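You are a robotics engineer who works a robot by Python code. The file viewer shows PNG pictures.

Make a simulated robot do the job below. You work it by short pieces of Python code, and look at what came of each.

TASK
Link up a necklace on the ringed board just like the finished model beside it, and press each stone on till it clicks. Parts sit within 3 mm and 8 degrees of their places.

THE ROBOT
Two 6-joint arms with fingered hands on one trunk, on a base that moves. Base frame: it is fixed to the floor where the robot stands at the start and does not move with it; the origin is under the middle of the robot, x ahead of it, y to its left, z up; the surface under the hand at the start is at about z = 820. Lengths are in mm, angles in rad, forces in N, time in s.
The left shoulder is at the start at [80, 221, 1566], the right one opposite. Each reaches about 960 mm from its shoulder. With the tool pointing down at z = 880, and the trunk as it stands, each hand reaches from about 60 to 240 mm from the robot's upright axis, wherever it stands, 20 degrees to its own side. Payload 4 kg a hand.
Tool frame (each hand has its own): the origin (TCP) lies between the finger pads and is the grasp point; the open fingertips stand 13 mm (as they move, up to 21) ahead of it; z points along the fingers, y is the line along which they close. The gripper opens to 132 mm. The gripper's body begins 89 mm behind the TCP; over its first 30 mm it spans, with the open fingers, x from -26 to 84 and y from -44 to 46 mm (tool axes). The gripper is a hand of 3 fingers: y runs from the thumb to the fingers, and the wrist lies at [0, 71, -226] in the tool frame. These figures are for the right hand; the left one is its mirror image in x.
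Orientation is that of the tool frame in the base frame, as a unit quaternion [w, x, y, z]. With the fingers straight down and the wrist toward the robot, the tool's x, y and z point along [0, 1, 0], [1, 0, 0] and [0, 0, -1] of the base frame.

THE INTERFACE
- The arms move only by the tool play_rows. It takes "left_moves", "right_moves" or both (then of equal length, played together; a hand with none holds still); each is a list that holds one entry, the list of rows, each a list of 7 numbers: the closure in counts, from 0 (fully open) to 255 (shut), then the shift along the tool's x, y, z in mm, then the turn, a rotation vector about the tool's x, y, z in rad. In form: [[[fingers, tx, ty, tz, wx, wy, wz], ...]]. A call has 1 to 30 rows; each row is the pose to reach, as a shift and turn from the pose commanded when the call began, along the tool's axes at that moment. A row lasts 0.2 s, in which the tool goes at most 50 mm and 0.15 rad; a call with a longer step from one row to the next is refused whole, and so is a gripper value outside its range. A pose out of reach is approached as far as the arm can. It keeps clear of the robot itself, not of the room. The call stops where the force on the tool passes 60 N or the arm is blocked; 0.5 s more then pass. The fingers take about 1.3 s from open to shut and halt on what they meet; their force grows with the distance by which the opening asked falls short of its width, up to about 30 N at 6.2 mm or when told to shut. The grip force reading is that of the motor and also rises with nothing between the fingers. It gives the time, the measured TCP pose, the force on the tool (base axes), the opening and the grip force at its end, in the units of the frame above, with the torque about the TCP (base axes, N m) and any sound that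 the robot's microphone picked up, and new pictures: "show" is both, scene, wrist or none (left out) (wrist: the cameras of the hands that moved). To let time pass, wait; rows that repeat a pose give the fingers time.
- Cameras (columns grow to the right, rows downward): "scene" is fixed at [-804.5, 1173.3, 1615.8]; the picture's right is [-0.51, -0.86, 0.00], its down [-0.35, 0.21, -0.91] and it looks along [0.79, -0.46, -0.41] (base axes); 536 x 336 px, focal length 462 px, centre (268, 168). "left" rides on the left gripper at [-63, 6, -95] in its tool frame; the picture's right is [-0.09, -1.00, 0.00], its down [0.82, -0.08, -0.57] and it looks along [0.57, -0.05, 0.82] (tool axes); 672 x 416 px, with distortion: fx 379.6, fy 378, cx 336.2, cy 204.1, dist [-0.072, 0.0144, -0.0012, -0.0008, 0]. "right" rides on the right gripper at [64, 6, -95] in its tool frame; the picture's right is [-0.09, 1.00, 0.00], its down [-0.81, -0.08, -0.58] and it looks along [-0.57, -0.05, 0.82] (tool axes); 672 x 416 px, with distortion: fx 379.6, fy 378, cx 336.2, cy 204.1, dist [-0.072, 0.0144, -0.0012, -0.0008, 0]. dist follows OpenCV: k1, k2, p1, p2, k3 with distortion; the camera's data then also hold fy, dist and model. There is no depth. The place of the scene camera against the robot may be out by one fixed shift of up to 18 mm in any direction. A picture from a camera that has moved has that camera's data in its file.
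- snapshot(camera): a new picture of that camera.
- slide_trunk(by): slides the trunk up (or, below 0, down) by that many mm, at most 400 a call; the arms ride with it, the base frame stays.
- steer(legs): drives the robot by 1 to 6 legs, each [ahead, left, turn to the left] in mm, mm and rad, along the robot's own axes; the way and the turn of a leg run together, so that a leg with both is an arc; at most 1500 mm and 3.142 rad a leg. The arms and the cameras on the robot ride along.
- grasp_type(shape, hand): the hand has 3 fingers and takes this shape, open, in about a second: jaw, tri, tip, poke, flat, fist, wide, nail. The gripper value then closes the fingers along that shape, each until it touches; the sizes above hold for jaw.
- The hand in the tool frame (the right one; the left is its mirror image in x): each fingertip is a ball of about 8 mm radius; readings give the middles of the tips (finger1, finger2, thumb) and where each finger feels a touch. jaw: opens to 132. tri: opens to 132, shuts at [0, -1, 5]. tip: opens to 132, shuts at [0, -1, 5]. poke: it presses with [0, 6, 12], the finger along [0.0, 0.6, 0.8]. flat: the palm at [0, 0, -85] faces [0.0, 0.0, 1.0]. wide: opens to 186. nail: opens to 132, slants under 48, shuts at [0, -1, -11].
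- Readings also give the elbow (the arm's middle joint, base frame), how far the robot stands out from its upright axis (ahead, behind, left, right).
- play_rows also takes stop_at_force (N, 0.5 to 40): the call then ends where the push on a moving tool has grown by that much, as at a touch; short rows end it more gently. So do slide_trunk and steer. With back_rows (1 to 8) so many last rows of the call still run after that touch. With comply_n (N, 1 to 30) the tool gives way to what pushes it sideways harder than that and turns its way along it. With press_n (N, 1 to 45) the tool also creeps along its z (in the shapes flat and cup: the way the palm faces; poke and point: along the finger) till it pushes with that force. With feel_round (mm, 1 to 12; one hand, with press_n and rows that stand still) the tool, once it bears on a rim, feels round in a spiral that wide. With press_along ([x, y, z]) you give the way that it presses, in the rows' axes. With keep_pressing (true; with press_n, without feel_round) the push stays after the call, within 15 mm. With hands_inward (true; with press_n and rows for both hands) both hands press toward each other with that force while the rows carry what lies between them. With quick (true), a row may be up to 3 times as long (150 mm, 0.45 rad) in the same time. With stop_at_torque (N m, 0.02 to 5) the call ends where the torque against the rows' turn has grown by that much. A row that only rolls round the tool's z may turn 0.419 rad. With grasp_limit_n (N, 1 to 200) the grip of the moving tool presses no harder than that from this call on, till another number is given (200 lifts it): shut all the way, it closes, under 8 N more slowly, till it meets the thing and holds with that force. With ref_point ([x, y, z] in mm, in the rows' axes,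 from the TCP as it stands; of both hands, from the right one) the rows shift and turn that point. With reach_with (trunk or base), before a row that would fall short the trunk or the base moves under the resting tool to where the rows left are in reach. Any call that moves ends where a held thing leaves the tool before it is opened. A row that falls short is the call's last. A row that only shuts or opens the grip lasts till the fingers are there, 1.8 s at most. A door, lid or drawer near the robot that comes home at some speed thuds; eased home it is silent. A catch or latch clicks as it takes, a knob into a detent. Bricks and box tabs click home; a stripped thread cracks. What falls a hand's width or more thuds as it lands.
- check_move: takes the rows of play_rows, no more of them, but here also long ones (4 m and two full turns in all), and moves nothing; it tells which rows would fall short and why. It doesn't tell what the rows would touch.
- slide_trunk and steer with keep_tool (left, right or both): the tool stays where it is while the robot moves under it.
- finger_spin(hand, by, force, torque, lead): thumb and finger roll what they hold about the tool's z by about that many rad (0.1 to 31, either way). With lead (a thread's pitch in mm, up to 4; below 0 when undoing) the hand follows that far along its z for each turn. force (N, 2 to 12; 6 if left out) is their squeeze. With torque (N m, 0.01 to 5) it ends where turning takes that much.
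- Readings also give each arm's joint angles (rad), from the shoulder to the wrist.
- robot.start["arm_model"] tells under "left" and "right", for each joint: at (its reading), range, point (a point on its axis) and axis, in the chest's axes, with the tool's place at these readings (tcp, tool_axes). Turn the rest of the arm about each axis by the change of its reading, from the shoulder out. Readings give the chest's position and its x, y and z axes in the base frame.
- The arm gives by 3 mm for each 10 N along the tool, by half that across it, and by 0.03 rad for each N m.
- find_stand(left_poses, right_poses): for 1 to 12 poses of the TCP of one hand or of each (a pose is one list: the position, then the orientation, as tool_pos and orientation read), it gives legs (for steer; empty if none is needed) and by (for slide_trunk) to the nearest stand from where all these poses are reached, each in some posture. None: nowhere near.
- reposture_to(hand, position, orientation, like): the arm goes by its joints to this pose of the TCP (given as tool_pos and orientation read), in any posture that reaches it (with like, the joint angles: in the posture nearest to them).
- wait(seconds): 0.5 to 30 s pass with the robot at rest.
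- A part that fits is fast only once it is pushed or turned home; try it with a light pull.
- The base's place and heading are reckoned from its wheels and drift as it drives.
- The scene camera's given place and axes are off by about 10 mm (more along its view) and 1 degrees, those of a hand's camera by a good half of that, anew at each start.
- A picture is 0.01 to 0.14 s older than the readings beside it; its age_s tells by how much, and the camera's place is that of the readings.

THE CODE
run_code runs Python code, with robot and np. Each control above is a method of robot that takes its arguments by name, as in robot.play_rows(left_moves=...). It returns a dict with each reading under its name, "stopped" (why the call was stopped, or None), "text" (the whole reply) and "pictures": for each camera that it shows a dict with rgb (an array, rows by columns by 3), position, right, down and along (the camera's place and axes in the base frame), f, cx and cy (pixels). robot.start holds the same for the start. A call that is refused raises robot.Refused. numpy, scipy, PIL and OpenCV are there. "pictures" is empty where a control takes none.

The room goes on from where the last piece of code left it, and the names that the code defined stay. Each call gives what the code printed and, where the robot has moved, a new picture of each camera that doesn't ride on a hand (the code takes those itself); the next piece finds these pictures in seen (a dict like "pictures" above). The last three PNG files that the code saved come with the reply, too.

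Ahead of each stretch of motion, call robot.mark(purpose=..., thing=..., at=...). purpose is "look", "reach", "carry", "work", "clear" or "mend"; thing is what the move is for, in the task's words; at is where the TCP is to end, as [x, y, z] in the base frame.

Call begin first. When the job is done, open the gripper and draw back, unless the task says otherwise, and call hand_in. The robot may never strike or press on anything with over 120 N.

Request:
begin()

```text
The code runs in /workdir/runs/start0.
clock: 0.0
left_tool_pos: [728.3, 220.9, 1035.0]
left_orientation: [0.174, 0.685, 0.685, 0.175]
left_force: [-1.0, 0.2, 0.0]
left_moment: [0.0, 0.0, -0.02]
left_finger_gap: 131.9
left_grasp_force: 0.1
left_shape: jaw
left_fingertips: [[-11.8, 73.9, 4.0], [11.4, 73.5, 4.5], [0.1, -75.6, 4.8]]
left_joint angles: [0.0, 0.641, 0.0, 0.988, 0.0, -1.824, 0.0]
left_elbow: [334.4, 219.5, 1284.6]
right_tool_pos: [566.6, 33.6, 985.7]
right_orientation: [-0.001, 0.707, 0.708, -0.001]
right_force: [0.5, 0.2, -0.7]
right_moment: [-0.01, 0.03, -0.01]
right_finger_gap: 132.0
right_grasp_force: 0.0
right_shape: jaw
right_fingertips: [[11.6, 74.0, 5.8], [-12.0, 74.1, 4.9], [0.2, -75.0, 3.8]]
right_joint angles: [-0.429, 0.733, 0.0, 0.658, 0.3, -2.021, 0.473]
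right_elbow: [335.3, -104.8, 1313.0]
trunk travel left (down, up): [-819.0, 21.0]
robot x, y, heading: [0.1, 1.1, -0.004]
stands out: [807.0, 290.0, 294.0, 315.0]
chest position: [5.3, 2.6, 1566.1]
chest axes: [[1.0, 0.0, -0.0035], [0.0, 1.0, -0.0007], [0.0035, 0.0007, 1.0]]
at 0 s; pictures: scene
```

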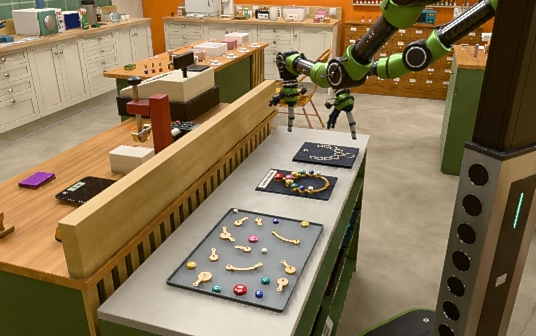

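```python
from PIL import Image
import cv2
print(robot.start.keys())
def save(p,name,scale=1):
    im=Image.fromarray(p['rgb'])
    if scale!=1: im=im.resize((int(im.width*scale),int(im.height*scale)),Image.LANCZOS)
    im.save(name)
P={}
for c in ['scene','left','right']:
    r=robot.snapshot(camera=c)
    print(r.keys())
    p=r['pictures'][c]; P[c]=p
    print(c,{k:v for k,v in p.items() if k!='rgb'})
save(P['scene'],'scene.png',3); save(P['left'],'left.png',2); save(P['right'],'right.png',2)
print(robot.start['arm_model'])
```

```text
dict_keys(['stopped', 'text', 'clock', 'left_tool_pos', 'left_orientation', 'left_force', 'left_moment', 'left_finger_gap', 'left_grasp_force', 'left_shape', 'left_fingertips', 'left_joint angles', 'left_elbow', 'right_tool_pos', 'right_orientation', 'right_force', 'right_moment', 'right_finger_gap', 'right_grasp_force', 'right_shape', 'right_fingertips', 'right_joint angles', 'right_elbow', 'trunk travel left (down, up)', 'robot x, y, heading', 'stands out', 'chest position', 'chest axes', 'pictures', 'arm_model'])
dict_keys(['stopped', 'text', 'taken', 'pictures'])
scene {'position': array([-804.5, 1173.3, 1615.8]), 'right': array([-0.5069, -0.862 ,  0.    ]), 'down': array([-0.3545,  0.2085, -0.9115]), 'along': array([ 0.7857, -0.462 , -0.4113]), 'f': 461.6, 'cx': 268.0, 'cy': 168.0, 'age_s': 0.029}
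dict_keys(['stopped', 'text', 'taken', 'pictures'])
left {'position': array([ 688.3,  157.4, 1120.9]), 'right': array([-0.8744, -0.0932, -0.4762]), 'down': array([-0.3421,  0.8143,  0.4688]), 'along': array([ 0.3442,  0.5729, -0.7439]), 'f': 379.6, 'cx': 336.2, 'cy': 204.1, 'fy': 378.0, 'dist': array([-0.072 ,  0.0144, -0.0012, -0.0008,  0.    ]), 'model': 'radial', 'age_s': 0.033}
dict_keys(['stopped', 'text', 'taken', 'pictures'])
right {'position': array([ 573.8,   96.6, 1081. ]), 'right': array([ 9.957e-01, -9.250e-02, -7.000e-04]), 'down': array([-0.0752, -0.8139,  0.5761]), 'along': array([-0.0539, -0.5736, -0.8173]), 'f': 379.6, 'cx': 336.2, 'cy': 204.1, 'fy': 378.0, 'dist': array([-0.072 ,  0.0144, -0.0012, -0.0008,  0.    ]), 'model': 'radial', 'age_s': 0.043}
{'left': {'at': [0.0, 0.64001, 0.0, 0.98855, -0.00017, -1.82422, -0.0007], 'range': [[-1.8675, 1.8675], [-1.15192, 2.16421], [0.0, 0.0], [0.03491, 2.56563], [-2.86234, 2.86234], [-2.00713, 2.00713], [-3.00197, 3.00197]], 'point': [[74.1, 219.6, 104.2], [74.5, 219.7, 0.6], [142.0, 219.7, -89.4], [329.8, 219.9, -276.6], [441.4, 219.9, -307.8], [673.5, 219.9, -293.6], [660.2, 219.9, -362.3]], 'axis': [[-0.0035, -0.0007, 1.0], [0.0, -1.0, -0.0007], [0.0, 0.0, 0.0], [0.0, -1.0, -0.0007], [-0.9981, 0.0001, -0.0613], [0.0, -1.0, -0.0009], [0.1909, -0.0009, 0.9816]], 'slides': [False, False, False, False, False, False, False], 'tcp': [721.0, 220.0, -525.2], 'tool_axes': [[0.0008, 1.0, 0.0008], [0.8747, -0.001, 0.4847], [0.4847, 0.0003, -0.8747]]}, 'right': {'at': [-0.4297, 0.73251, 0.0, 0.65799, 0.30107, -2.02161, 0.47264], 'range': [[-1.8675, 1.8675], [-1.15192, 2.16421], [0.0, 0.0], [0.03491, 2.56563], [-2.86234, 2.86234], [-2.00713, 2.00713], [-3.00197, 3.00197]], 'point': [[74.1, -222.1, 103.9], [74.5, -222.0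, 0.2], [143.2, -190.6, -83.1], [329.0, -105.6, -252.2], [420.9, -63.5, -308.8], [629.0, 31.8, -349.7], [584.4, 31.8, -403.6]], 'axis': [[0.0035, 0.0007, -1.0], [0.4165, -0.9091, 0.0008], [0.0, 0.0, 0.0], [0.4165, -0.9091, 0.0008], [0.895, 0.4099, -0.1758], [0.3505, -0.8902, -0.2912], [-0.6383, 0.0004, -0.7698]], 'slides': [False, False, False, False, False, False, False], 'tcp': [559.6, 31.9, -575.7], 'tool_axes': [[-0.0001, 1.0, 0.0006], [1.0, 0.0001, 0.0058], [0.0058, 0.0006, -1.0]]}}
at 0 s; pictures: scene.png, left.png, right.png
```

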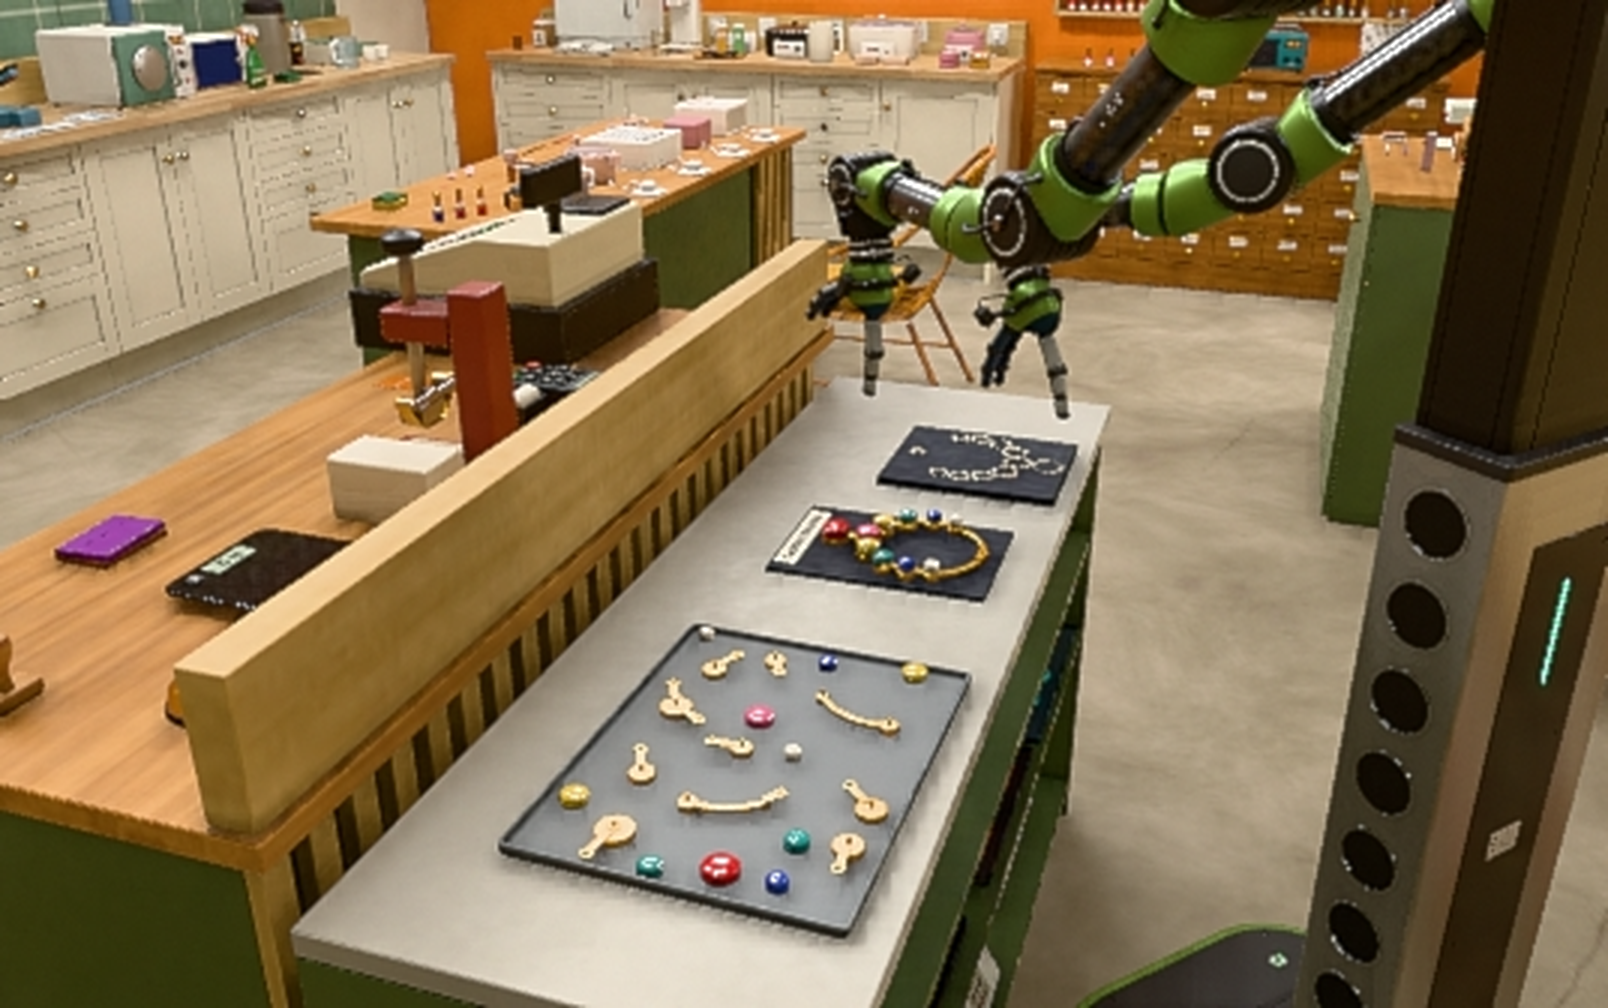

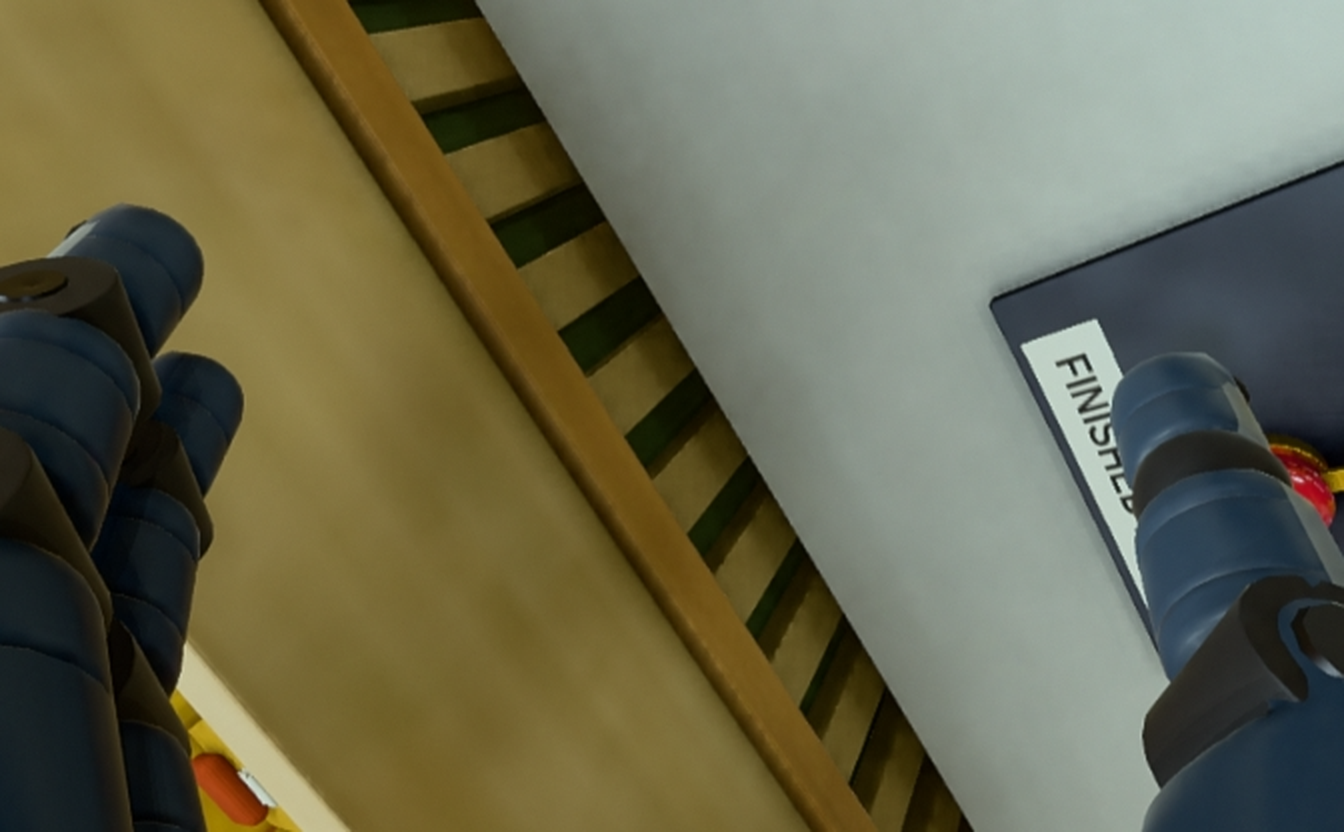

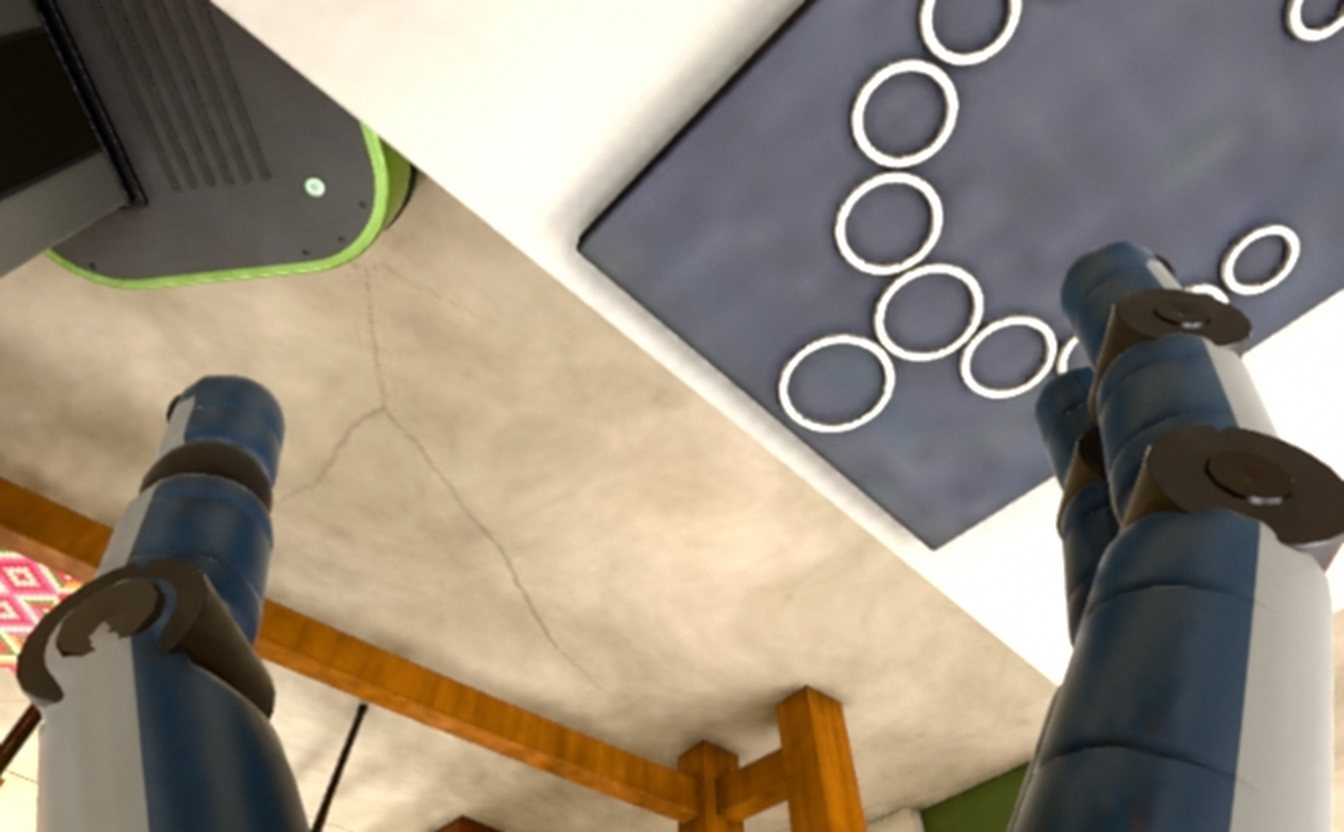

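```python
from scipy.spatial.transform import Rotation as Rot
def proj(p,X):
    X=np.asarray(X,float); d=X-p['position']
    x=d@p['right']; y=d@p['down']; z=d@p['along']
    x=x/z;y=y/z
    if 'dist' in p:
        k1,k2,p1,p2,k3=p['dist']; r2=x*x+y*y
        f=1+k1*r2+k2*r2*r2+k3*r2**3
        x,y=x*f+2*p1*x*y+p2*(r2+2*x*x), y*f+p1*(r2+2*y*y)+2*p2*x*y
    u=p['f']*x+p['cx']; v=p.get('fy',p['f'])*y+p['cy']
    bad=z<=0
    u=np.where(bad,-1e4,u); v=np.where(bad,-1e4,v)
    return np.stack([u,v],-1)
def ray(p,uv):
    uv=np.asarray(uv,float).reshape(-1,2)
    K=np.array([[p['f'],0,p['cx']],[0,p.get('fy',p['f']),p['cy']],[0,0,1]])
    n=cv2.undistortPointsIter(uv.reshape(-1,1,2),K,np.array(p.get('dist',np.zeros(5)),float),None,None,(3,50,1e-9)).reshape(-1,2)
    d=n[:,:1]*p['right']+n[:,1:]*p['down']+p['along']
    return d/np.linalg.norm(d,axis=1,keepdims=True)
def onz(p,uv,z):
    d=ray(p,uv); t=(z-p['position'][2])/d[:,2]
    return p['position']+d*t[:,None]
def ortho(p,xr,yr,z,s=2,grid=50,name=None):
    # picture: up = +x, left = +y
    xs=np.arange(xr[1],xr[0],-1/s); ys=np.arange(yr[1],yr[0],-1/s)
    Y,X=np.meshgrid(ys,xs)
    uv=proj(p,np.stack([X,Y,np.full_like(X,z)],-1)).astype(np.float32)
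    im=cv2.remap(p['rgb'],uv[...,0],uv[...,1],cv2.INTER_CUBIC)
    im=np.ascontiguousarray(im)
    if grid:
        for x in np.arange(np.ceil(xr[0]/grid)*grid,xr[1],grid):
            r=int(round((xr[1]-x)*s)); cv2.line(im,(0,r),(12,r),(255,255,0),1); cv2.putText(im,str(int(x)),(14,r+4),0,0.45,(255,255,0),1)
            for y in np.arange(np.ceil(yr[0]/grid)*grid,yr[1],grid):
                c=int(round((yr[1]-y)*s)); cv2.drawMarker(im,(c,r),(0,255,255),cv2.MARKER_CROSS,5,1)
        for y in np.arange(np.ceil(yr[0]/grid)*grid,yr[1],grid):
            c=int(round((yr[1]-y)*s)); cv2.line(im,(c,0),(c,12),(255,255,0),1); cv2.putText(im,str(int(y)),(c-14,26),0,0.45,(255,255,0),1)
    if name: Image.fromarray(im).save(name)
    return im
ortho(P['scene'],(-50,900),(-100,1000),820,1.2,100,'o_scene.png')
im=Image.fromarray(P['scene']['rgb']).crop((240,130,380,210)).resize((1400,800),Image.BICUBIC); im.save('c1.png')
im=Image.fromarray(P['scene']['rgb']).crop((160,200,330,320)).resize((1360,960),Image.BICUBIC); im.save('c2.png')
```

```text
at 0 s; pictures: o_scene.png, c1.png, c2.png
```

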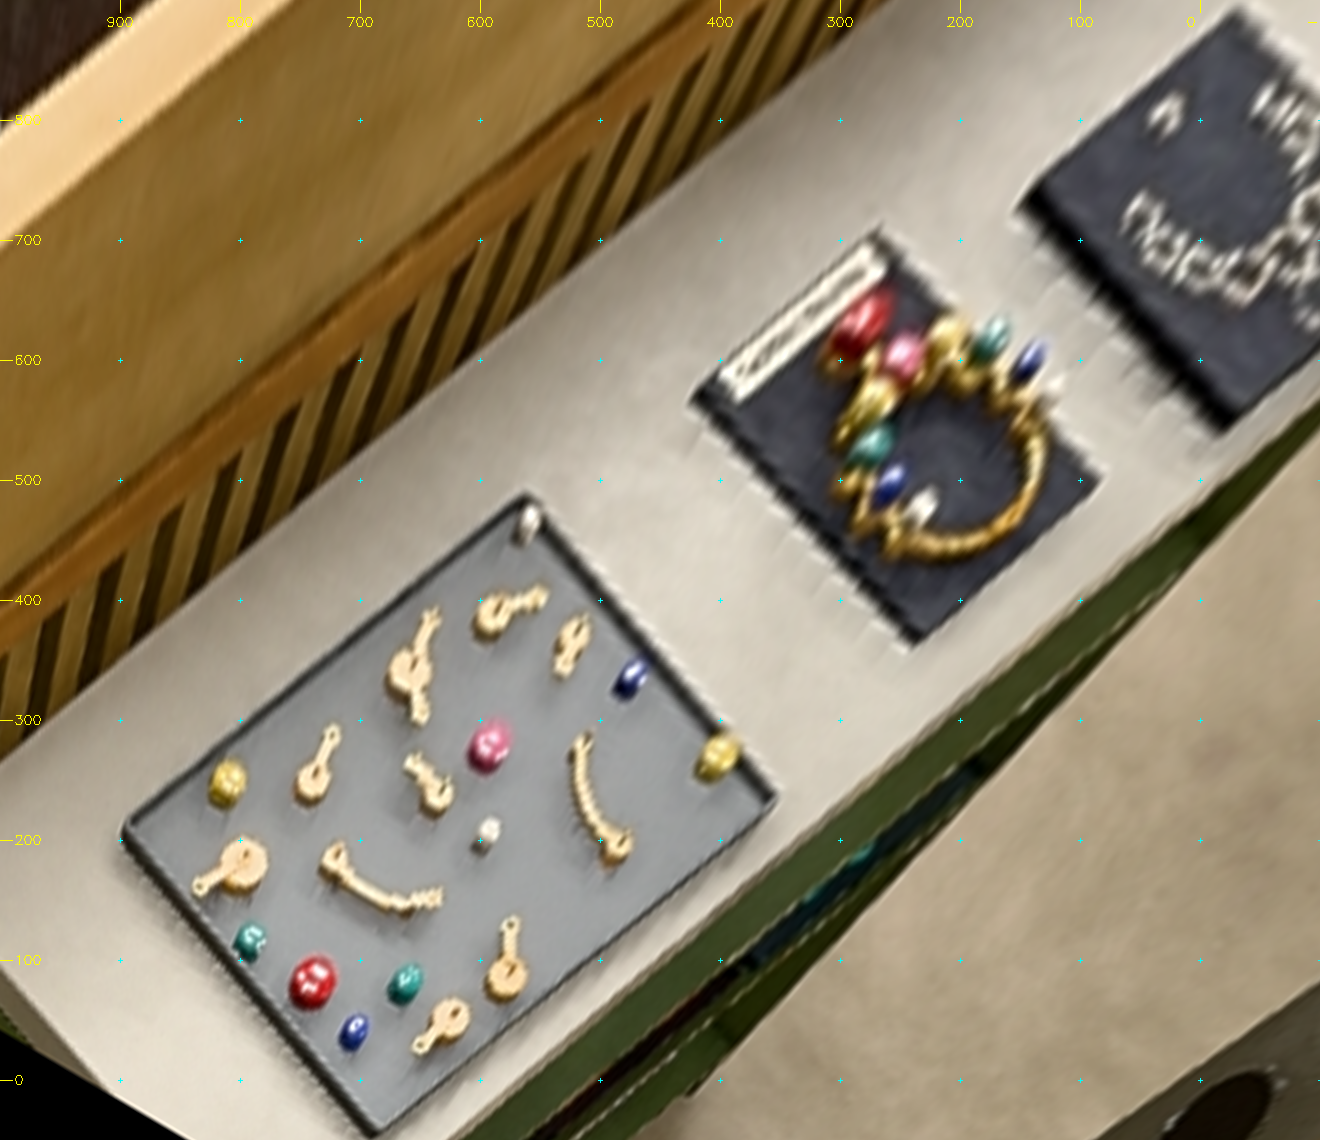

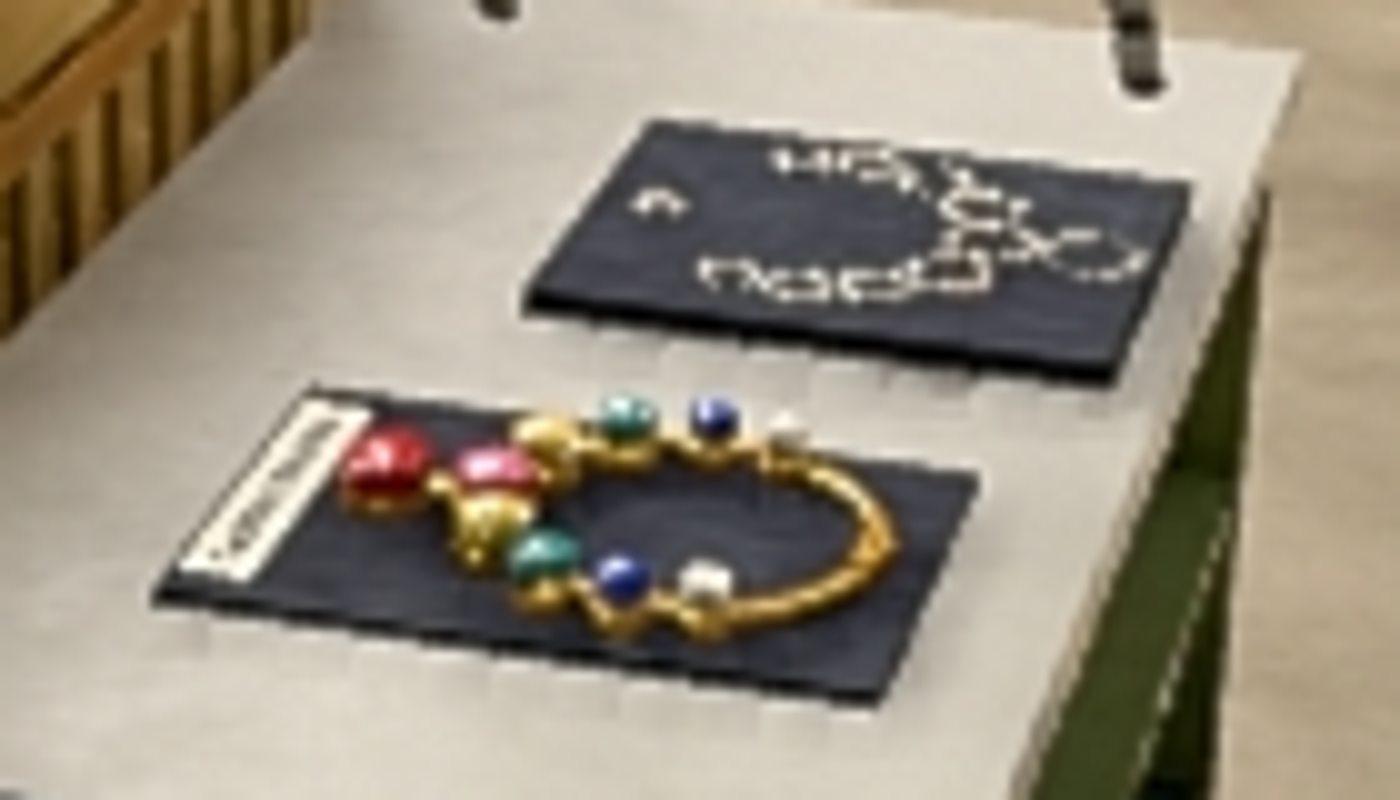

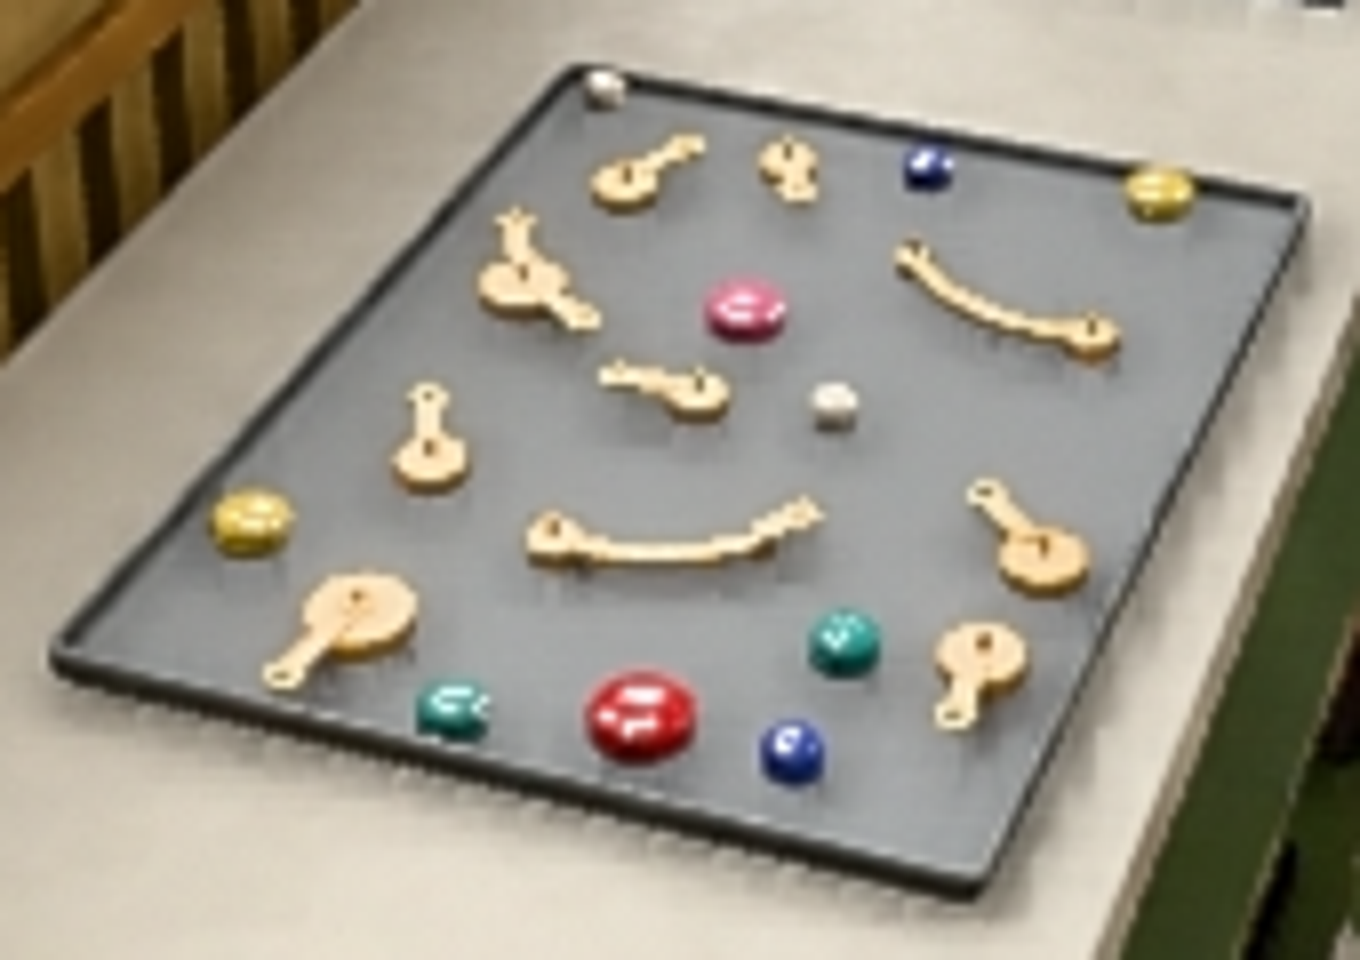

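```python
AM=robot.start['arm_model']
def fk(h,q):
    m=AM[h]; R=np.eye(3); t=np.zeros(3); pts=[]; axs=[]
    for i in range(7):
        a=np.array(m['axis'][i]); p=np.array(m['point'][i])
        pts.append(R@p+t)
        if np.linalg.norm(a)<0.5: axs.append(np.zeros(3)); continue
        a=a/np.linalg.norm(a); axs.append(R@a)
        Ri=Rot.from_rotvec(a*(q[i]-m['at'][i])).as_matrix()
        t=R@(p-Ri@p)+t; R=R@Ri
    return R@np.array(m['tcp'])+t, R@np.array(m['tool_axes']).T, np.array(pts), np.array(axs)
for h in ['left','right']:
    print(h, fk(h,np.zeros(7))[0].round(1), '\n',fk(h,np.zeros(7))[1].round(3),'\n',fk(h,np.zeros(7))[2].round(1),'\n',fk(h,np.zeros(7))[3].round(3))
S=P['scene']
# table front edge, back edge (scene px /3)
fe=onz(S,np.array([[1110,408],[1000,680],[870,1000]])/3,820); be=onz(S,np.array([[828,378],[560,660],[293,930]])/3,820)
print(fe,be)
Rr=P['right']
print('front edge from right cam',onz(Rr,np.array([[215,0],[600,312],[1055,685]])/2,820))
print('board corners',onz(Rr,np.array([[580,245],[934,547],[810,0],[1344,300]])/2,826))
print('rings',onz(Rr,np.array([[970,15],[905,113],[889,223],[929,312],[837,383],[1008,357],[1260,260]])/2,826))
print('back edge from left cam',onz(P['left'],np.array([[478,0],[720,410],[970,830]])/2,820))
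print('model corner',onz(P['left'],np.array([[992,303],[1344,162],[1150,650]])/2,826))
ortho(P['right'],(500,900),(-250,150),826,2.5,50,'o_r.png')
```

```text
left [ 168.5  220.3 -934.3] 
 [[ 0.     0.764  0.646]
 [ 1.    -0.     0.   ]
 [ 0.001  0.646 -0.764]] 
 [[ 7.410e+01  2.196e+02  1.042e+02]
 [ 7.450e+01  2.197e+02  6.000e-01]
 [ 7.490e+01  2.197e+02 -1.119e+02]
 [ 1.137e+02  2.200e+02 -3.742e+02]
 [ 7.610e+01  2.200e+02 -4.838e+02]
 [ 7.690e+01  2.202e+02 -7.164e+02]
 [ 7.720e+01  2.202e+02 -7.863e+02]] 
 [[-0.003 -0.001  1.   ]
 [ 0.    -1.    -0.001]
 [ 0.     0.     0.   ]
 [-0.    -1.    -0.001]
 [-0.004 -0.001  1.   ]
 [-0.    -1.    -0.001]
 [-0.004 -0.001  1.   ]]
right [ 168.6 -221.4 -934.7] 
 [[ 0.     0.764  0.645]
 [ 1.    -0.001  0.   ]
 [ 0.001  0.645 -0.764]] 
 [[ 7.410e+01 -2.221e+02  1.039e+02]
 [ 7.450e+01 -2.220e+02  2.000e-01]
 [ 7.500e+01 -2.219e+02 -1.122e+02]
 [ 1.138e+02 -2.217e+02 -3.746e+02]
 [ 7.620e+01 -2.216e+02 -4.842e+02]
 [ 7.710e+01 -2.214e+02 -7.167e+02]
 [ 7.740e+01 -2.215e+02 -7.867e+02]] 
 [[ 0.003  0.001 -1.   ]
 [-0.    -1.    -0.001]
 [ 0.     0.     0.   ]
 [-0.    -1.    -0.001]
 [ 0.004  0.001 -1.   ]
 [-0.    -1.    -0.001]
 [ 0.003  0.001 -1.   ]]
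[[ 791.77095461 -351.33809487  820.        ]
 [ 205.29695013  331.66867132  820.        ]
 [-120.02489068  711.2034524   820.        ]] [[1156.54467717  -28.55146835  820.        ]
 [ 488.45733413  729.51163483  820.        ]
 [ 189.18009883 1081.51725286  820.        ]]
front edge from right cam [[ 428.09771164   83.39486277  820.        ]
 [ 532.95351635  -38.52248079  820.        ]
 [ 762.89289152 -307.39293186  820.        ]]
board corners [[ 530.70588023   -7.89567543  826.        ]
 [ 674.11597202 -175.22238398  826.        ]
 [ 612.50897519   64.72609325  826.        ]
 [ 824.56521191  -55.06513941  826.        ]]
rings [[661.81765972  56.83669627 826.        ]
 [643.62654787  28.49494469 826.        ]
 [640.67190561  -9.39531803 826.        ]
 [658.3664482  -46.63505401 826.        ]
 [624.18856667 -76.06779421 826.        ]
 [692.26417731 -69.82768089 826.        ]
 [783.19600701 -34.88123383 826.        ]]
back edge from left cam [[949.43067627 207.96970984 820.        ]
 [800.6672833  378.98950645 820.        ]
 [593.89570759 611.77307412 820.        ]]
model corner [[693.77700958 279.12847202 826.        ]
 [609.81491253 202.00143154 826.        ]
 [576.51543303 414.17384396 826.        ]]
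at 0 s; pictures: o_r.png
```

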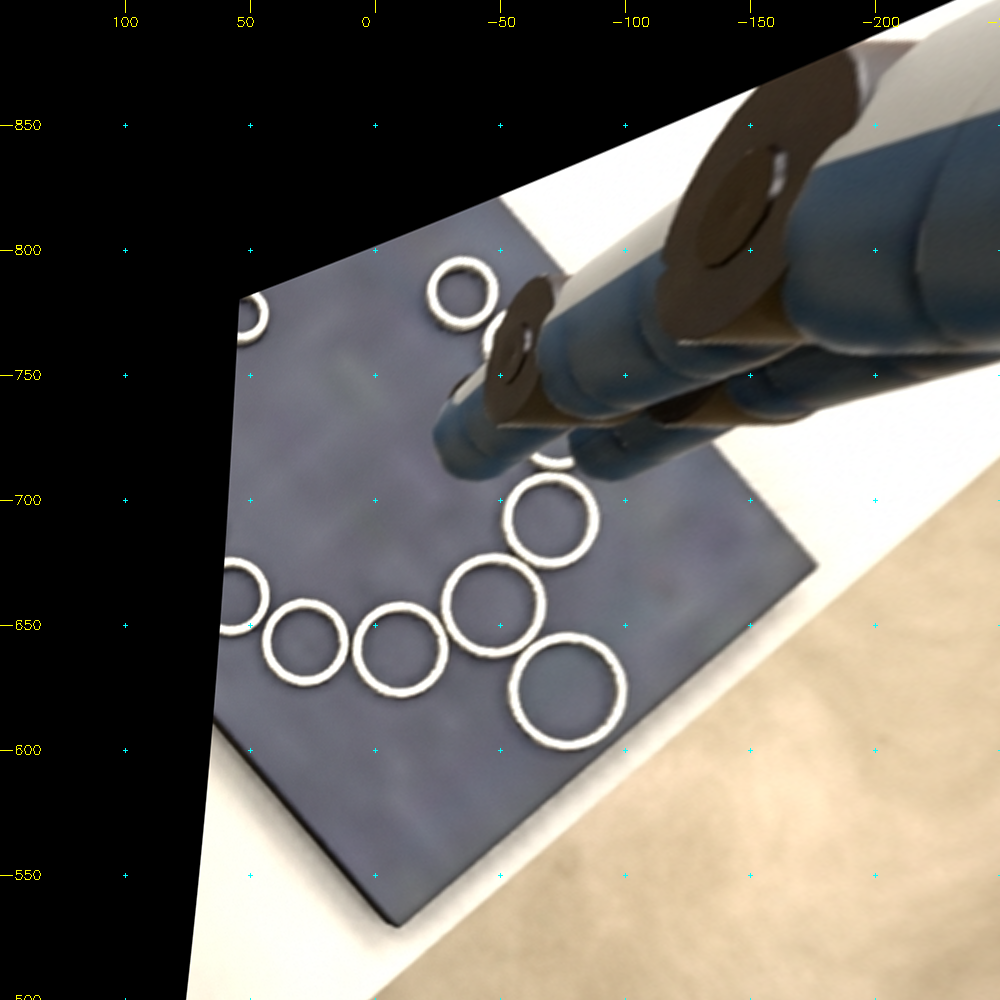

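```python
TH=np.arctan2(0.6506,0.7594); nV=np.array([np.cos(TH),np.sin(TH)]); nU=np.array([-np.sin(TH),np.cos(TH)])
def vu(p): p=np.asarray(p)[...,:2]; return np.stack([p@nV,p@nU],-1)
def xy(v,u): return v*nV+u*nU
def Rdown(psi):
    y=np.array([np.cos(psi),np.sin(psi),0]); z=np.array([0,0,-1.]); return np.stack([np.cross(y,z),y,z],1)
LIM={h:np.array(AM[h]['range']) for h in AM}
def ik(h,pos,R):
    # analytic, chest axes (approx), returns list of solutions
    s=1 if h=='left' else -1
    W=pos+R@np.array([0,71,-226.]); d=W-np.array([74.5,220*s,0.4])
    q1=np.arctan2(d[1],d[0]); r=np.hypot(d[0],d[1]); D=np.linalg.norm(d)
    a=np.hypot(38.0,374.8); b=np.hypot(38.0,342.2); aa=np.arctan2(38,374.8); ab=np.arctan2(-38,342.2)
    c=(D*D-a*a-b*b)/(2*a*b)
    if abs(c)>1: return []
    g=np.arccos(c); q4=g+aa-ab
    q2=np.arctan2(r,-d[2])-np.arctan2(b*np.sin(g),a+b*np.cos(g))-aa
    R3=Rot.from_rotvec([0,0,q1]).as_matrix()@Rot.from_rotvec([0,-(q2+q4),0]).as_matrix()
    R0=np.array([[0,.764,.645],[1,0,0],[0,.645,-.764]])
    M=R3.T@R@R0.T
    e=Rot.from_matrix(M).as_euler('ZYZ')
    out=[]
    for (A,B,C) in [(e[0],e[1],e[2]),(e[0]+np.pi,-e[1],e[2]+np.pi)]:
        w=lambda x:(x+np.pi)%(2*np.pi)-np.pi
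        q=np.array([q1*s,q2,0,q4,w(A),-B,w(C)])
        if h=='right': q[4]=q[4]; 
        out.append(q)
    return out
for h in ['left','right']:
    p,R,_,_=fk(h,AM[h]['at']); print(h,np.round(ik(h,p,R),3),AM[h]['at'])
# base outline from the right camera and scene
for z in (150,250,330):
    print(z,onz(Rr,np.array([[50,255],[110,285],[330,270],[385,220],[370,130]])/2,z)[:,:2].round().tolist(), onz(S,np.array([[1085,1003],[1180,945],[1250,928],[1300,930]])/3,z)[:,:2].round().tolist())
print(onz(Rr,np.array([[315,186]])/2,250),onz(S,np.array([[1278,961]])/3,250))
```

```text
left [[-0.000e+00  6.430e-01  0.000e+00  9.910e-01 -1.000e-03 -1.829e+00
  -1.000e-03]
 [-0.000e+00  6.430e-01  0.000e+00  9.910e-01  3.141e+00  1.829e+00
   3.141e+00]] [0.0, 0.64001, 0.0, 0.98855, -0.00017, -1.82422, -0.0007]
right [[-0.426  0.732  0.     0.667 -0.3   -2.03  -0.471]
 [-0.426  0.732  0.     0.667  2.841  2.03   2.671]] [-0.4297, 0.73251, 0.0, 0.65799, 0.30107, -2.02161, 0.47264]
150 [[-312.0, -223.0], [-248.0, -276.0], [74.0, -287.0], [171.0, -226.0], [186.0, -112.0]] [[295.0, 60.0], [314.0, -142.0], [287.0, -262.0], [245.0, -324.0]]
250 [[-217.0, -189.0], [-160.0, -236.0], [128.0, -246.0], [214.0, -191.0], [228.0, -89.0]] [[220.0, 136.0], [237.0, -52.0], [212.0, -164.0], [173.0, -222.0]]
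330 [[-141.0, -161.0], [-89.0, -204.0], [171.0, -213.0], [249.0, -163.0], [261.0, -71.0]] [[160.0, 197.0], [176.0, 19.0], [153.0, -85.0], [116.0, -140.0]]
[[ 145.96096669 -143.06023797  250.        ]] [[ 145.2909087  -146.73531969  250.        ]]
at 0 s; pictures: none, as the robot has not moved
```

```python
_ik=ik
def ik(h,pos,R):
    o=_ik(h,pos,R)
    if h=='right':
        for q in o: q[4]*=-1; q[6]*=-1
    return o
def ok(h,q,m=0.05):
    L=LIM[h]; idx=[0,1,3,4,5,6]
    return np.all(q[idx]>L[idx,0]+m) and np.all(q[idx]<L[idx,1]-m)
tray=dict(w1=(462,558),l1=(388,590),l2=(368,522),b1=(333,475),y1=(268,402),cen=(338,660),pink=(277,592),bandA=(230,510),l3=(238,637),w2=(205,593),l4=(248,740),y2=(246,810),pend=(180,798),bandB=(158,680),t1=(115,792),red=(80,740),t2=(80,663),b2=(40,705),l5=(50,625),l6=(84,578))
board=dict(pend=(624,-76),cen=(658,-47),wR=(783,-35),clasp=(775,52),wL=(690,78),yL=(641,-9),bandR=(795,10))
def feas(h,stand,dz,pt,z=835,yaws=np.radians(np.arange(0,360,15))):
    bx,by,hd=stand; Rb=Rot.from_rotvec([0,0,hd]).as_matrix()
    p=Rb.T@(np.array([pt[0]-bx,pt[1]-by,0]))+np.array([-5,-2,z-1566-dz])
    res=[]
    for y in yaws:
        s=[q for q in ik(h,p,Rb.T@Rdown(y+TH)) if q[5]<0 and ok(h,q) and q[3]>0.3]
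        res.append(len(s)>0)
    return np.array(res)
for v0,u0,hd,dz in [(0,-110,0,-250),(0,-110,0,-350),(40,-150,10,-250),(40,-150,10,-300)]:
    st=(*xy(v0,u0),np.radians(hd)); print(v0,u0,hd,dz)
    for k,pt in list(tray.items())+list(board.items()):
        print('  %6s'%k,''.join('#' if f else '.' for f in feas('left',st,dz,pt)), vu(pt).round())
```

```text
0 -110 0 -250
      w1 .......######.######.... [714. 123.]
      l1 ........#####..#####.... [679. 196.]
      l2 ........#####.######.... [619. 157.]
      b1 ........#####..####..... [562. 144.]
      y1 .........#####.####..... [465. 131.]
     cen ........######.######... [686. 281.]
    pink .........#####.######... [596. 269.]
   bandA .........#####..#####... [506. 238.]
      l3 .........#####..#####... [595. 329.]
      w2 .........######.#####... [541. 317.]
      l4 .......########.#######. [670. 401.]
      y2 ..........#####.#####... [714. 455.]
    pend .........######.######.. [656. 489.]
   bandB .........######.######.. [562. 414.]
      t1 .........######..######. [603. 527.]
     red ........########.####### [542. 510.]
      t2 .............###.######. [492. 451.]
      b2 ...............#.####### [489. 509.]
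      l5 .................######. [445. 442.]
      l6 ..............##.#####.. [440. 384.]
    pend ..######.######......... [ 424. -464.]
     cen ..######.######......... [ 469. -464.]
      wR ..######.#######........ [ 572. -536.]
   clasp .########.########...... [ 622. -465.]
      wL ...######.######........ [ 575. -390.]
      yL ..######.######......... [ 481. -424.]
   bandR ..######..######........ [ 610. -510.]
0 -110 0 -350
      w1 ........#####.####...... [714. 123.]
      l1 .........####..####..... [679. 196.]
      l2 .........####..###...... [619. 157.]
      b1 ..........###..###...... [562. 144.]
      y1 ........................ [465. 131.]
     cen .........#####.#####.... [686. 281.]
    pink ..........####..###..... [596. 269.]
   bandA ...........###..###..... [506. 238.]
      l3 ..........####..####.... [595. 329.]
      w2 ...........####.####.... [541. 317.]
      l4 .........#####..#####... [670. 401.]
      y2 ........#######.######.. [714. 455.]
    pend ........#######.#######. [656. 489.]
   bandB ..........#####..####... [562. 414.]
      t1 .........######..######. [603. 527.]
     red ..........#####..#####.. [542. 510.]
      t2 .............###.####... [492. 451.]
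      b2 ...............#.#####.. [489. 509.]
      l5 .................####... [445. 442.]
      l6 ..............##.####... [440. 384.]
    pend ...####..####........... [ 424. -464.]
     cen ...#####.#####.......... [ 469. -464.]
      wR .#######.#######........ [ 572. -536.]
   clasp ...######.######........ [ 622. -465.]
      wL ....#####.#####......... [ 575. -390.]
      yL ....####.#####.......... [ 481. -424.]
   bandR ..######..######........ [ 610. -510.]
40 -150 10 -250
      w1 .......######.######.... [714. 123.]
      l1 ........#####..#####.... [679. 196.]
      l2 ........#####..#####.... [619. 157.]
      b1 .........####..#####.... [562. 144.]
      y1 .........#####.#####.... [465. 131.]
     cen ........######.######... [686. 281.]
    pink .........#####..#####... [596. 269.]
   bandA ..........#####.#####... [506. 238.]
      l3 .........######.#####... [595. 329.]
      w2 ..........#####.#####... [541. 317.]
      l4 ........#######.#######. [670. 401.]
      y2 .........######.#####... [714. 455.]
    pend .........######.#######. [656. 489.]
   bandB .........######..#####.. [562. 414.]
      t1 .........#######.######. [603. 527.]
     red .........#######.####### [542. 510.]
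      t2 ..........######.######. [492. 451.]
      b2 ..........######.####### [489. 509.]
      l5 ...........#####.######. [445. 442.]
      l6 ...........#####.#####.. [440. 384.]
    pend ..#####..#####.......... [ 424. -464.]
     cen ..######.######......... [ 469. -464.]
      wR .#######.#######........ [ 572. -536.]
   clasp .########.#######....... [ 622. -465.]
      wL ...######.######........ [ 575. -390.]
      yL ..######.######......... [ 481. -424.]
   bandR .#######..#######....... [ 610. -510.]
40 -150 10 -300
      w1 ........#####.#####..... [714. 123.]
      l1 ........#####..#####.... [679. 196.]
      l2 .........####..####..... [619. 157.]
      b1 .........####..####..... [562. 144.]
      y1 ..........###...###..... [465. 131.]
     cen .........#####.######... [686. 281.]
    pink ..........####..####.... [596. 269.]
   bandA ..........####..####.... [506. 238.]
      l3 ..........#####.#####... [595. 329.]
      w2 ..........#####.#####... [541. 317.]
      l4 .........######.######.. [670. 401.]
      y2 ........#######.######.. [714. 455.]
    pend ........#######.######## [656. 489.]
   bandB ..........#####..#####.. [562. 414.]
      t1 ........#######..####### [603. 527.]
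     red ..........######.######. [542. 510.]
      t2 ...........#####.#####.. [492. 451.]
      b2 ..........######.######. [489. 509.]
      l5 ...........#####.#####.. [445. 442.]
      l6 ...........#####.#####.. [440. 384.]
    pend ..#####..#####.......... [ 424. -464.]
     cen ...#####.#####.......... [ 469. -464.]
      wR .#######.#########...... [ 572. -536.]
   clasp ..#######.######........ [ 622. -465.]
      wL ....#####.#####......... [ 575. -390.]
      yL ...#####.#####.......... [ 481. -424.]
   bandR .#######..#######....... [ 610. -510.]
at 0 s; pictures: none, as the robot has not moved
```

```python
def marg(h,q):
    L=LIM[h]; idx=[0,1,4,5,6]
    return min(np.min(q[idx]-L[idx,0]),np.min(L[idx,1]-q[idx]),(q[3]-0.35)*0.5)
def Rt(psi_deg,tilt=0): return Rdown(np.radians(psi_deg)+TH)@Rot.from_rotvec([0,np.radians(tilt),0]).as_matrix()
def sol(h,stand,dz,P3,R):
    bx,by,hd=stand; Rb=Rot.from_rotvec([0,0,hd]).as_matrix()
    p=Rb.T@(np.array([P3[0]-bx,P3[1]-by,0]))+np.array([-5,-2,P3[2]-1566-dz])
    s=[q for q in ik(h,p,Rb.T@R) if q[5]<0]
    return (marg(h,s[0]),s[0]) if s else (-9,None)
# name: pick (v,u), pick dir, place(v,u), place dir, tolerance
jobs=dict(bandA=((515,245),-22,(610,-420),-55,0),bandB=((555,410),-155,(610,-510),55,0),
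 l2L=((619,157),118,(541,-388),-7,35),l2R=((619,157),118,(541,-540),7,35),l3L=((595,329),8,(541,-388),-7,35),l3R=((595,329),8,(541,-540),7,35),
 l1L=((679,196),-118,(508,-398),17,35),l1R=((679,196),-118,(508,-530),-17,35),l4L=((670,401),-64,(508,-398),17,35),l4R=((670,401),-64,(508,-530),-17,35),
 l5L=((445,442),94,(481,-424),44,35),l5R=((445,442),94,(481,-504),-44,35),l6L=((440,384),-43,(481,-424),44,35),l6R=((440,384),-43,(481,-504),-44,35),
 cen=((686,281),-46,(469,-464),90,25),pend=((656,489),79,(424,-464),0,35))
def best(st,job,dzs):
    a,da,b,db,tol=job; o=[]
    for side in (90,-90):
        for off in np.arange(-tol,tol+1,5 if tol else 1):
            pa=max(((*sol('left',st,dz,(*xy(*a),832),Rt(da+side+off)),dz) for dz in dzs),key=lambda t:t[0])
            pb=max(((*sol('left',st,dz,(*xy(*b),836),Rt(db+side+off)),dz) for dz in dzs),key=lambda t:t[0])
            m=min(pa[0],pb[0])
            o.append((min(m,0.08)-abs(off)*0.0005,m,side,off,pa[2],pb[2],pa[1][6] if pa[1] is not None else 0,pb[1][6] if pb[1] is not None else 0))
    return max(o)
for v0,u0,hd in [(10,-130,8),(10,-170,8)]:
    st=(*xy(v0,u0),np.radians(hd)); print(v0,u0,hd)
    for k,j in jobs.items():
        print('  %6s'%k,np.round(best(st,j,[-220])[1:],2),np.round(best(st,j,[0,-40,-80,-120,-160,-200,-240,-280])[1:],2))
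# divider
for vv in (860,880,900):
    d=ray(S,np.array([[225,682],[228,830],[270,848]])/3); t=(vv-S['position'][:2]@nV)/(d[:,:2]@nV); X=S['position']+d*t[:,None]; print(vv,vu(X).round(),X[:,2].round())
```

```text
10 -130 8
   bandA [   0.35  -90.      0.   -220.   -220.     -2.51   -1.66] [   0.33  -90.      0.    -80.   -240.     -2.31   -1.7 ]
   bandB [   0.25   90.      0.   -220.   -220.     -1.94   -2.75] [   0.27   90.      0.   -160.   -200.     -1.83   -2.73]
     l2L [ 1.50e-01  9.00e+01  5.00e+00 -2.20e+02 -2.20e+02 -2.85e+00  2.33e+00] [   0.2    90.      0.      0.   -200.     -2.81    2.22]
     l2R [ 1.50e-01  9.00e+01  5.00e+00 -2.20e+02 -2.20e+02 -2.85e+00  2.69e+00] [ 2.00e-01  9.00e+01  0.00e+00  0.00e+00 -2.40e+02 -2.81e+00  2.61e+00]
     l3L [ 1.10e-01  9.00e+01  2.50e+01 -2.20e+02 -2.20e+02  1.55e+00  2.69e+00] [   0.2    90.      0.    -80.   -200.      0.9     2.22]
     l3R [ 9.00e-02  9.00e+01  3.50e+01 -2.20e+02 -2.20e+02  1.69e+00 -2.91e+00] [ 2.00e-01  9.00e+01  0.00e+00 -8.00e+01 -2.40e+02  9.00e-01  2.61e+00]
     l1L [ 1.10e-01  9.00e+01 -3.50e+01 -2.20e+02 -2.20e+02 -1.53e+00  2.13e+00] [  0.11  90.     0.   -80.   -80.    -0.71   2.6 ]
     l1R [ 9.00e-02 -9.00e+01 -2.50e+01 -2.20e+02 -2.20e+02  1.85e+00 -1.16e+00] [ 1.10e-01  9.00e+01  0.00e+00 -8.00e+01 -2.80e+02 -7.10e-01  2.28e+00]
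     l4L [-5.00e-02  9.00e+01 -3.50e+01 -2.20e+02 -2.20e+02 -7.50e-01  2.13e+00] [ 8.00e-02 -9.00e+01 -2.00e+01 -2.80e+02 -8.00e+01  2.52e+00 -5.90e-01]
     l4R [ 9.00e-02 -9.00e+01 -2.50e+01 -2.20e+02 -2.20e+02  2.35e+00 -1.16e+00] [ 1.10e-01 -9.00e+01 -2.00e+01 -2.80e+02 -2.40e+02  2.52e+00 -1.12e+00]
     l5L [ 9.00e-02  9.00e+01  0.00e+00 -2.20e+02 -2.20e+02  2.12e+00 -2.92e+00] [ 0.13 90.    0.    0.    0.    1.66 -2.73]
     l5R [ 1.30e-01  9.00e+01  0.00e+00 -2.20e+02 -2.20e+02  2.12e+00  1.81e+00] [   0.2   -90.      0.    -80.   -200.     -0.86   -1.23]
     l6L [-2.00e-01 -9.00e+01  3.50e+01 -2.20e+02 -2.20e+02 -2.64e+00  9.40e-01] [  0.09  90.     0.   -40.     0.    -0.15  -2.73]
     l6R [ 1.60e-01 -9.00e+01 -5.00e+00 -2.20e+02 -2.20e+02  2.84e+00 -1.35e+00] [   0.2   -90.      0.      0.   -200.      2.8    -1.23]
     cen [ 1.20e-01 -9.00e+01  2.00e+01 -2.20e+02 -2.20e+02 -2.44e+00  1.45e+00] [   0.15  -90.      0.    -80.   -120.     -2.7     0.93]
    pend [   0.23   90.      0.   -220.   -220.      1.95    2.63] [   0.33   90.      0.   -280.   -120.      2.06    2.52]
10 -170 8
   bandA [   0.35  -90.      0.   -220.   -220.     -2.59   -1.74] [   0.39  -90.      0.    -80.   -200.     -2.42   -1.7 ]
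   bandB [ 1.80e-01  9.00e+01  0.00e+00 -2.20e+02 -2.20e+02 -1.95e+00 -2.82e+00] [   0.24   90.      0.   -200.   -120.     -1.92   -2.72]
     l2L [ 1.60e-01  9.00e+01  1.00e+01 -2.20e+02 -2.20e+02 -2.85e+00  2.37e+00] [ 1.2e-01 -9.0e+01  0.0e+00 -4.0e+01 -8.0e+01  7.0e-02 -7.8e-01]
     l2R [ 1.60e-01  9.00e+01  1.00e+01 -2.20e+02 -2.20e+02 -2.85e+00  2.78e+00] [   0.21   90.      5.      0.   -160.     -2.8     2.61]
     l3L [ 1.10e-01  9.00e+01  2.50e+01 -2.20e+02 -2.20e+02  1.48e+00  2.64e+00] [ 1.80e-01 -9.00e+01  0.00e+00 -2.00e+02 -8.00e+01 -2.07e+00 -7.80e-01]
     l3R [ 7.00e-02 -9.00e+01 -3.50e+01 -2.20e+02 -2.20e+02 -2.71e+00 -1.01e+00] [ 1.80e-01  9.00e+01  0.00e+00 -1.20e+02 -2.00e+02  9.00e-01  2.55e+00]
     l1L [ 1.20e-01  9.00e+01 -3.00e+01 -2.20e+02 -2.20e+02 -1.50e+00  2.18e+00] [   0.16   90.      0.   -120.    -80.     -0.84    2.54]
     l1R [ 9.00e-02 -9.00e+01 -1.50e+01 -2.20e+02 -2.20e+02  1.93e+00 -1.12e+00] [ 1.60e-01  9.00e+01  0.00e+00 -1.20e+02 -2.80e+02 -8.40e-01  2.27e+00]
     l4L [-1.70e-01 -9.00e+01 -3.50e+01 -2.20e+02 -2.20e+02  2.09e+00 -1.18e+00] [ 9.00e-02 -9.00e+01 -1.50e+01 -2.80e+02 -8.00e+01  2.54e+00 -6.00e-01]
     l4R [ 9.00e-02 -9.00e+01 -1.50e+01 -2.20e+02 -2.20e+02  2.47e+00 -1.12e+00] [ 9.00e-02 -9.00e+01  0.00e+00 -1.60e+02 -2.00e+02  2.73e+00 -8.20e-01]
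     l5L [ 1.00e-01  9.00e+01  5.00e+00 -2.20e+02 -2.20e+02  2.15e+00 -2.87e+00] [ 0.09 90.    0.    0.    0.    1.53 -2.83]
     l5R [ 9.00e-02  9.00e+01  0.00e+00 -2.20e+02 -2.20e+02  2.08e+00  1.81e+00] [   0.18  -90.      0.   -120.   -160.     -0.93   -1.24]
     l6L [  -0.26   90.    -35.   -220.   -220.     -1.      2.62] [  0.1   90.   -25.   -40.   -40.    -0.52   2.64]
     l6R [ 8.00e-02 -9.00e+01  0.00e+00 -2.20e+02 -2.20e+02  2.89e+00 -1.36e+00] [   0.23  -90.      0.      0.   -160.      2.7    -1.24]
     cen [ 1.00e-01 -9.00e+01  2.50e+01 -2.20e+02 -2.20e+02 -2.40e+00  1.53e+00] [  0.17 -90.     0.   -40.   -80.    -2.72   0.87]
    pend [ 9.0e-02  9.0e+01  5.0e+00 -2.2e+02 -2.2e+02  1.9e+00  2.7e+00] [ 2.00e-01  9.00e+01  0.00e+00 -2.80e+02 -1.20e+02  1.95e+00  2.49e+00]
860 [[860. 705.]
 [860. 731.]
 [860. 693.]] [1061.  943.  897.]
880 [[880. 685.]
 [880. 712.]
 [880. 672.]] [1046.  924.  876.]
900 [[900. 665.]
 [900. 693.]
 [900. 652.]] [1030.  905.  856.]
at 0 s; pictures: none, as the robot has not moved
```

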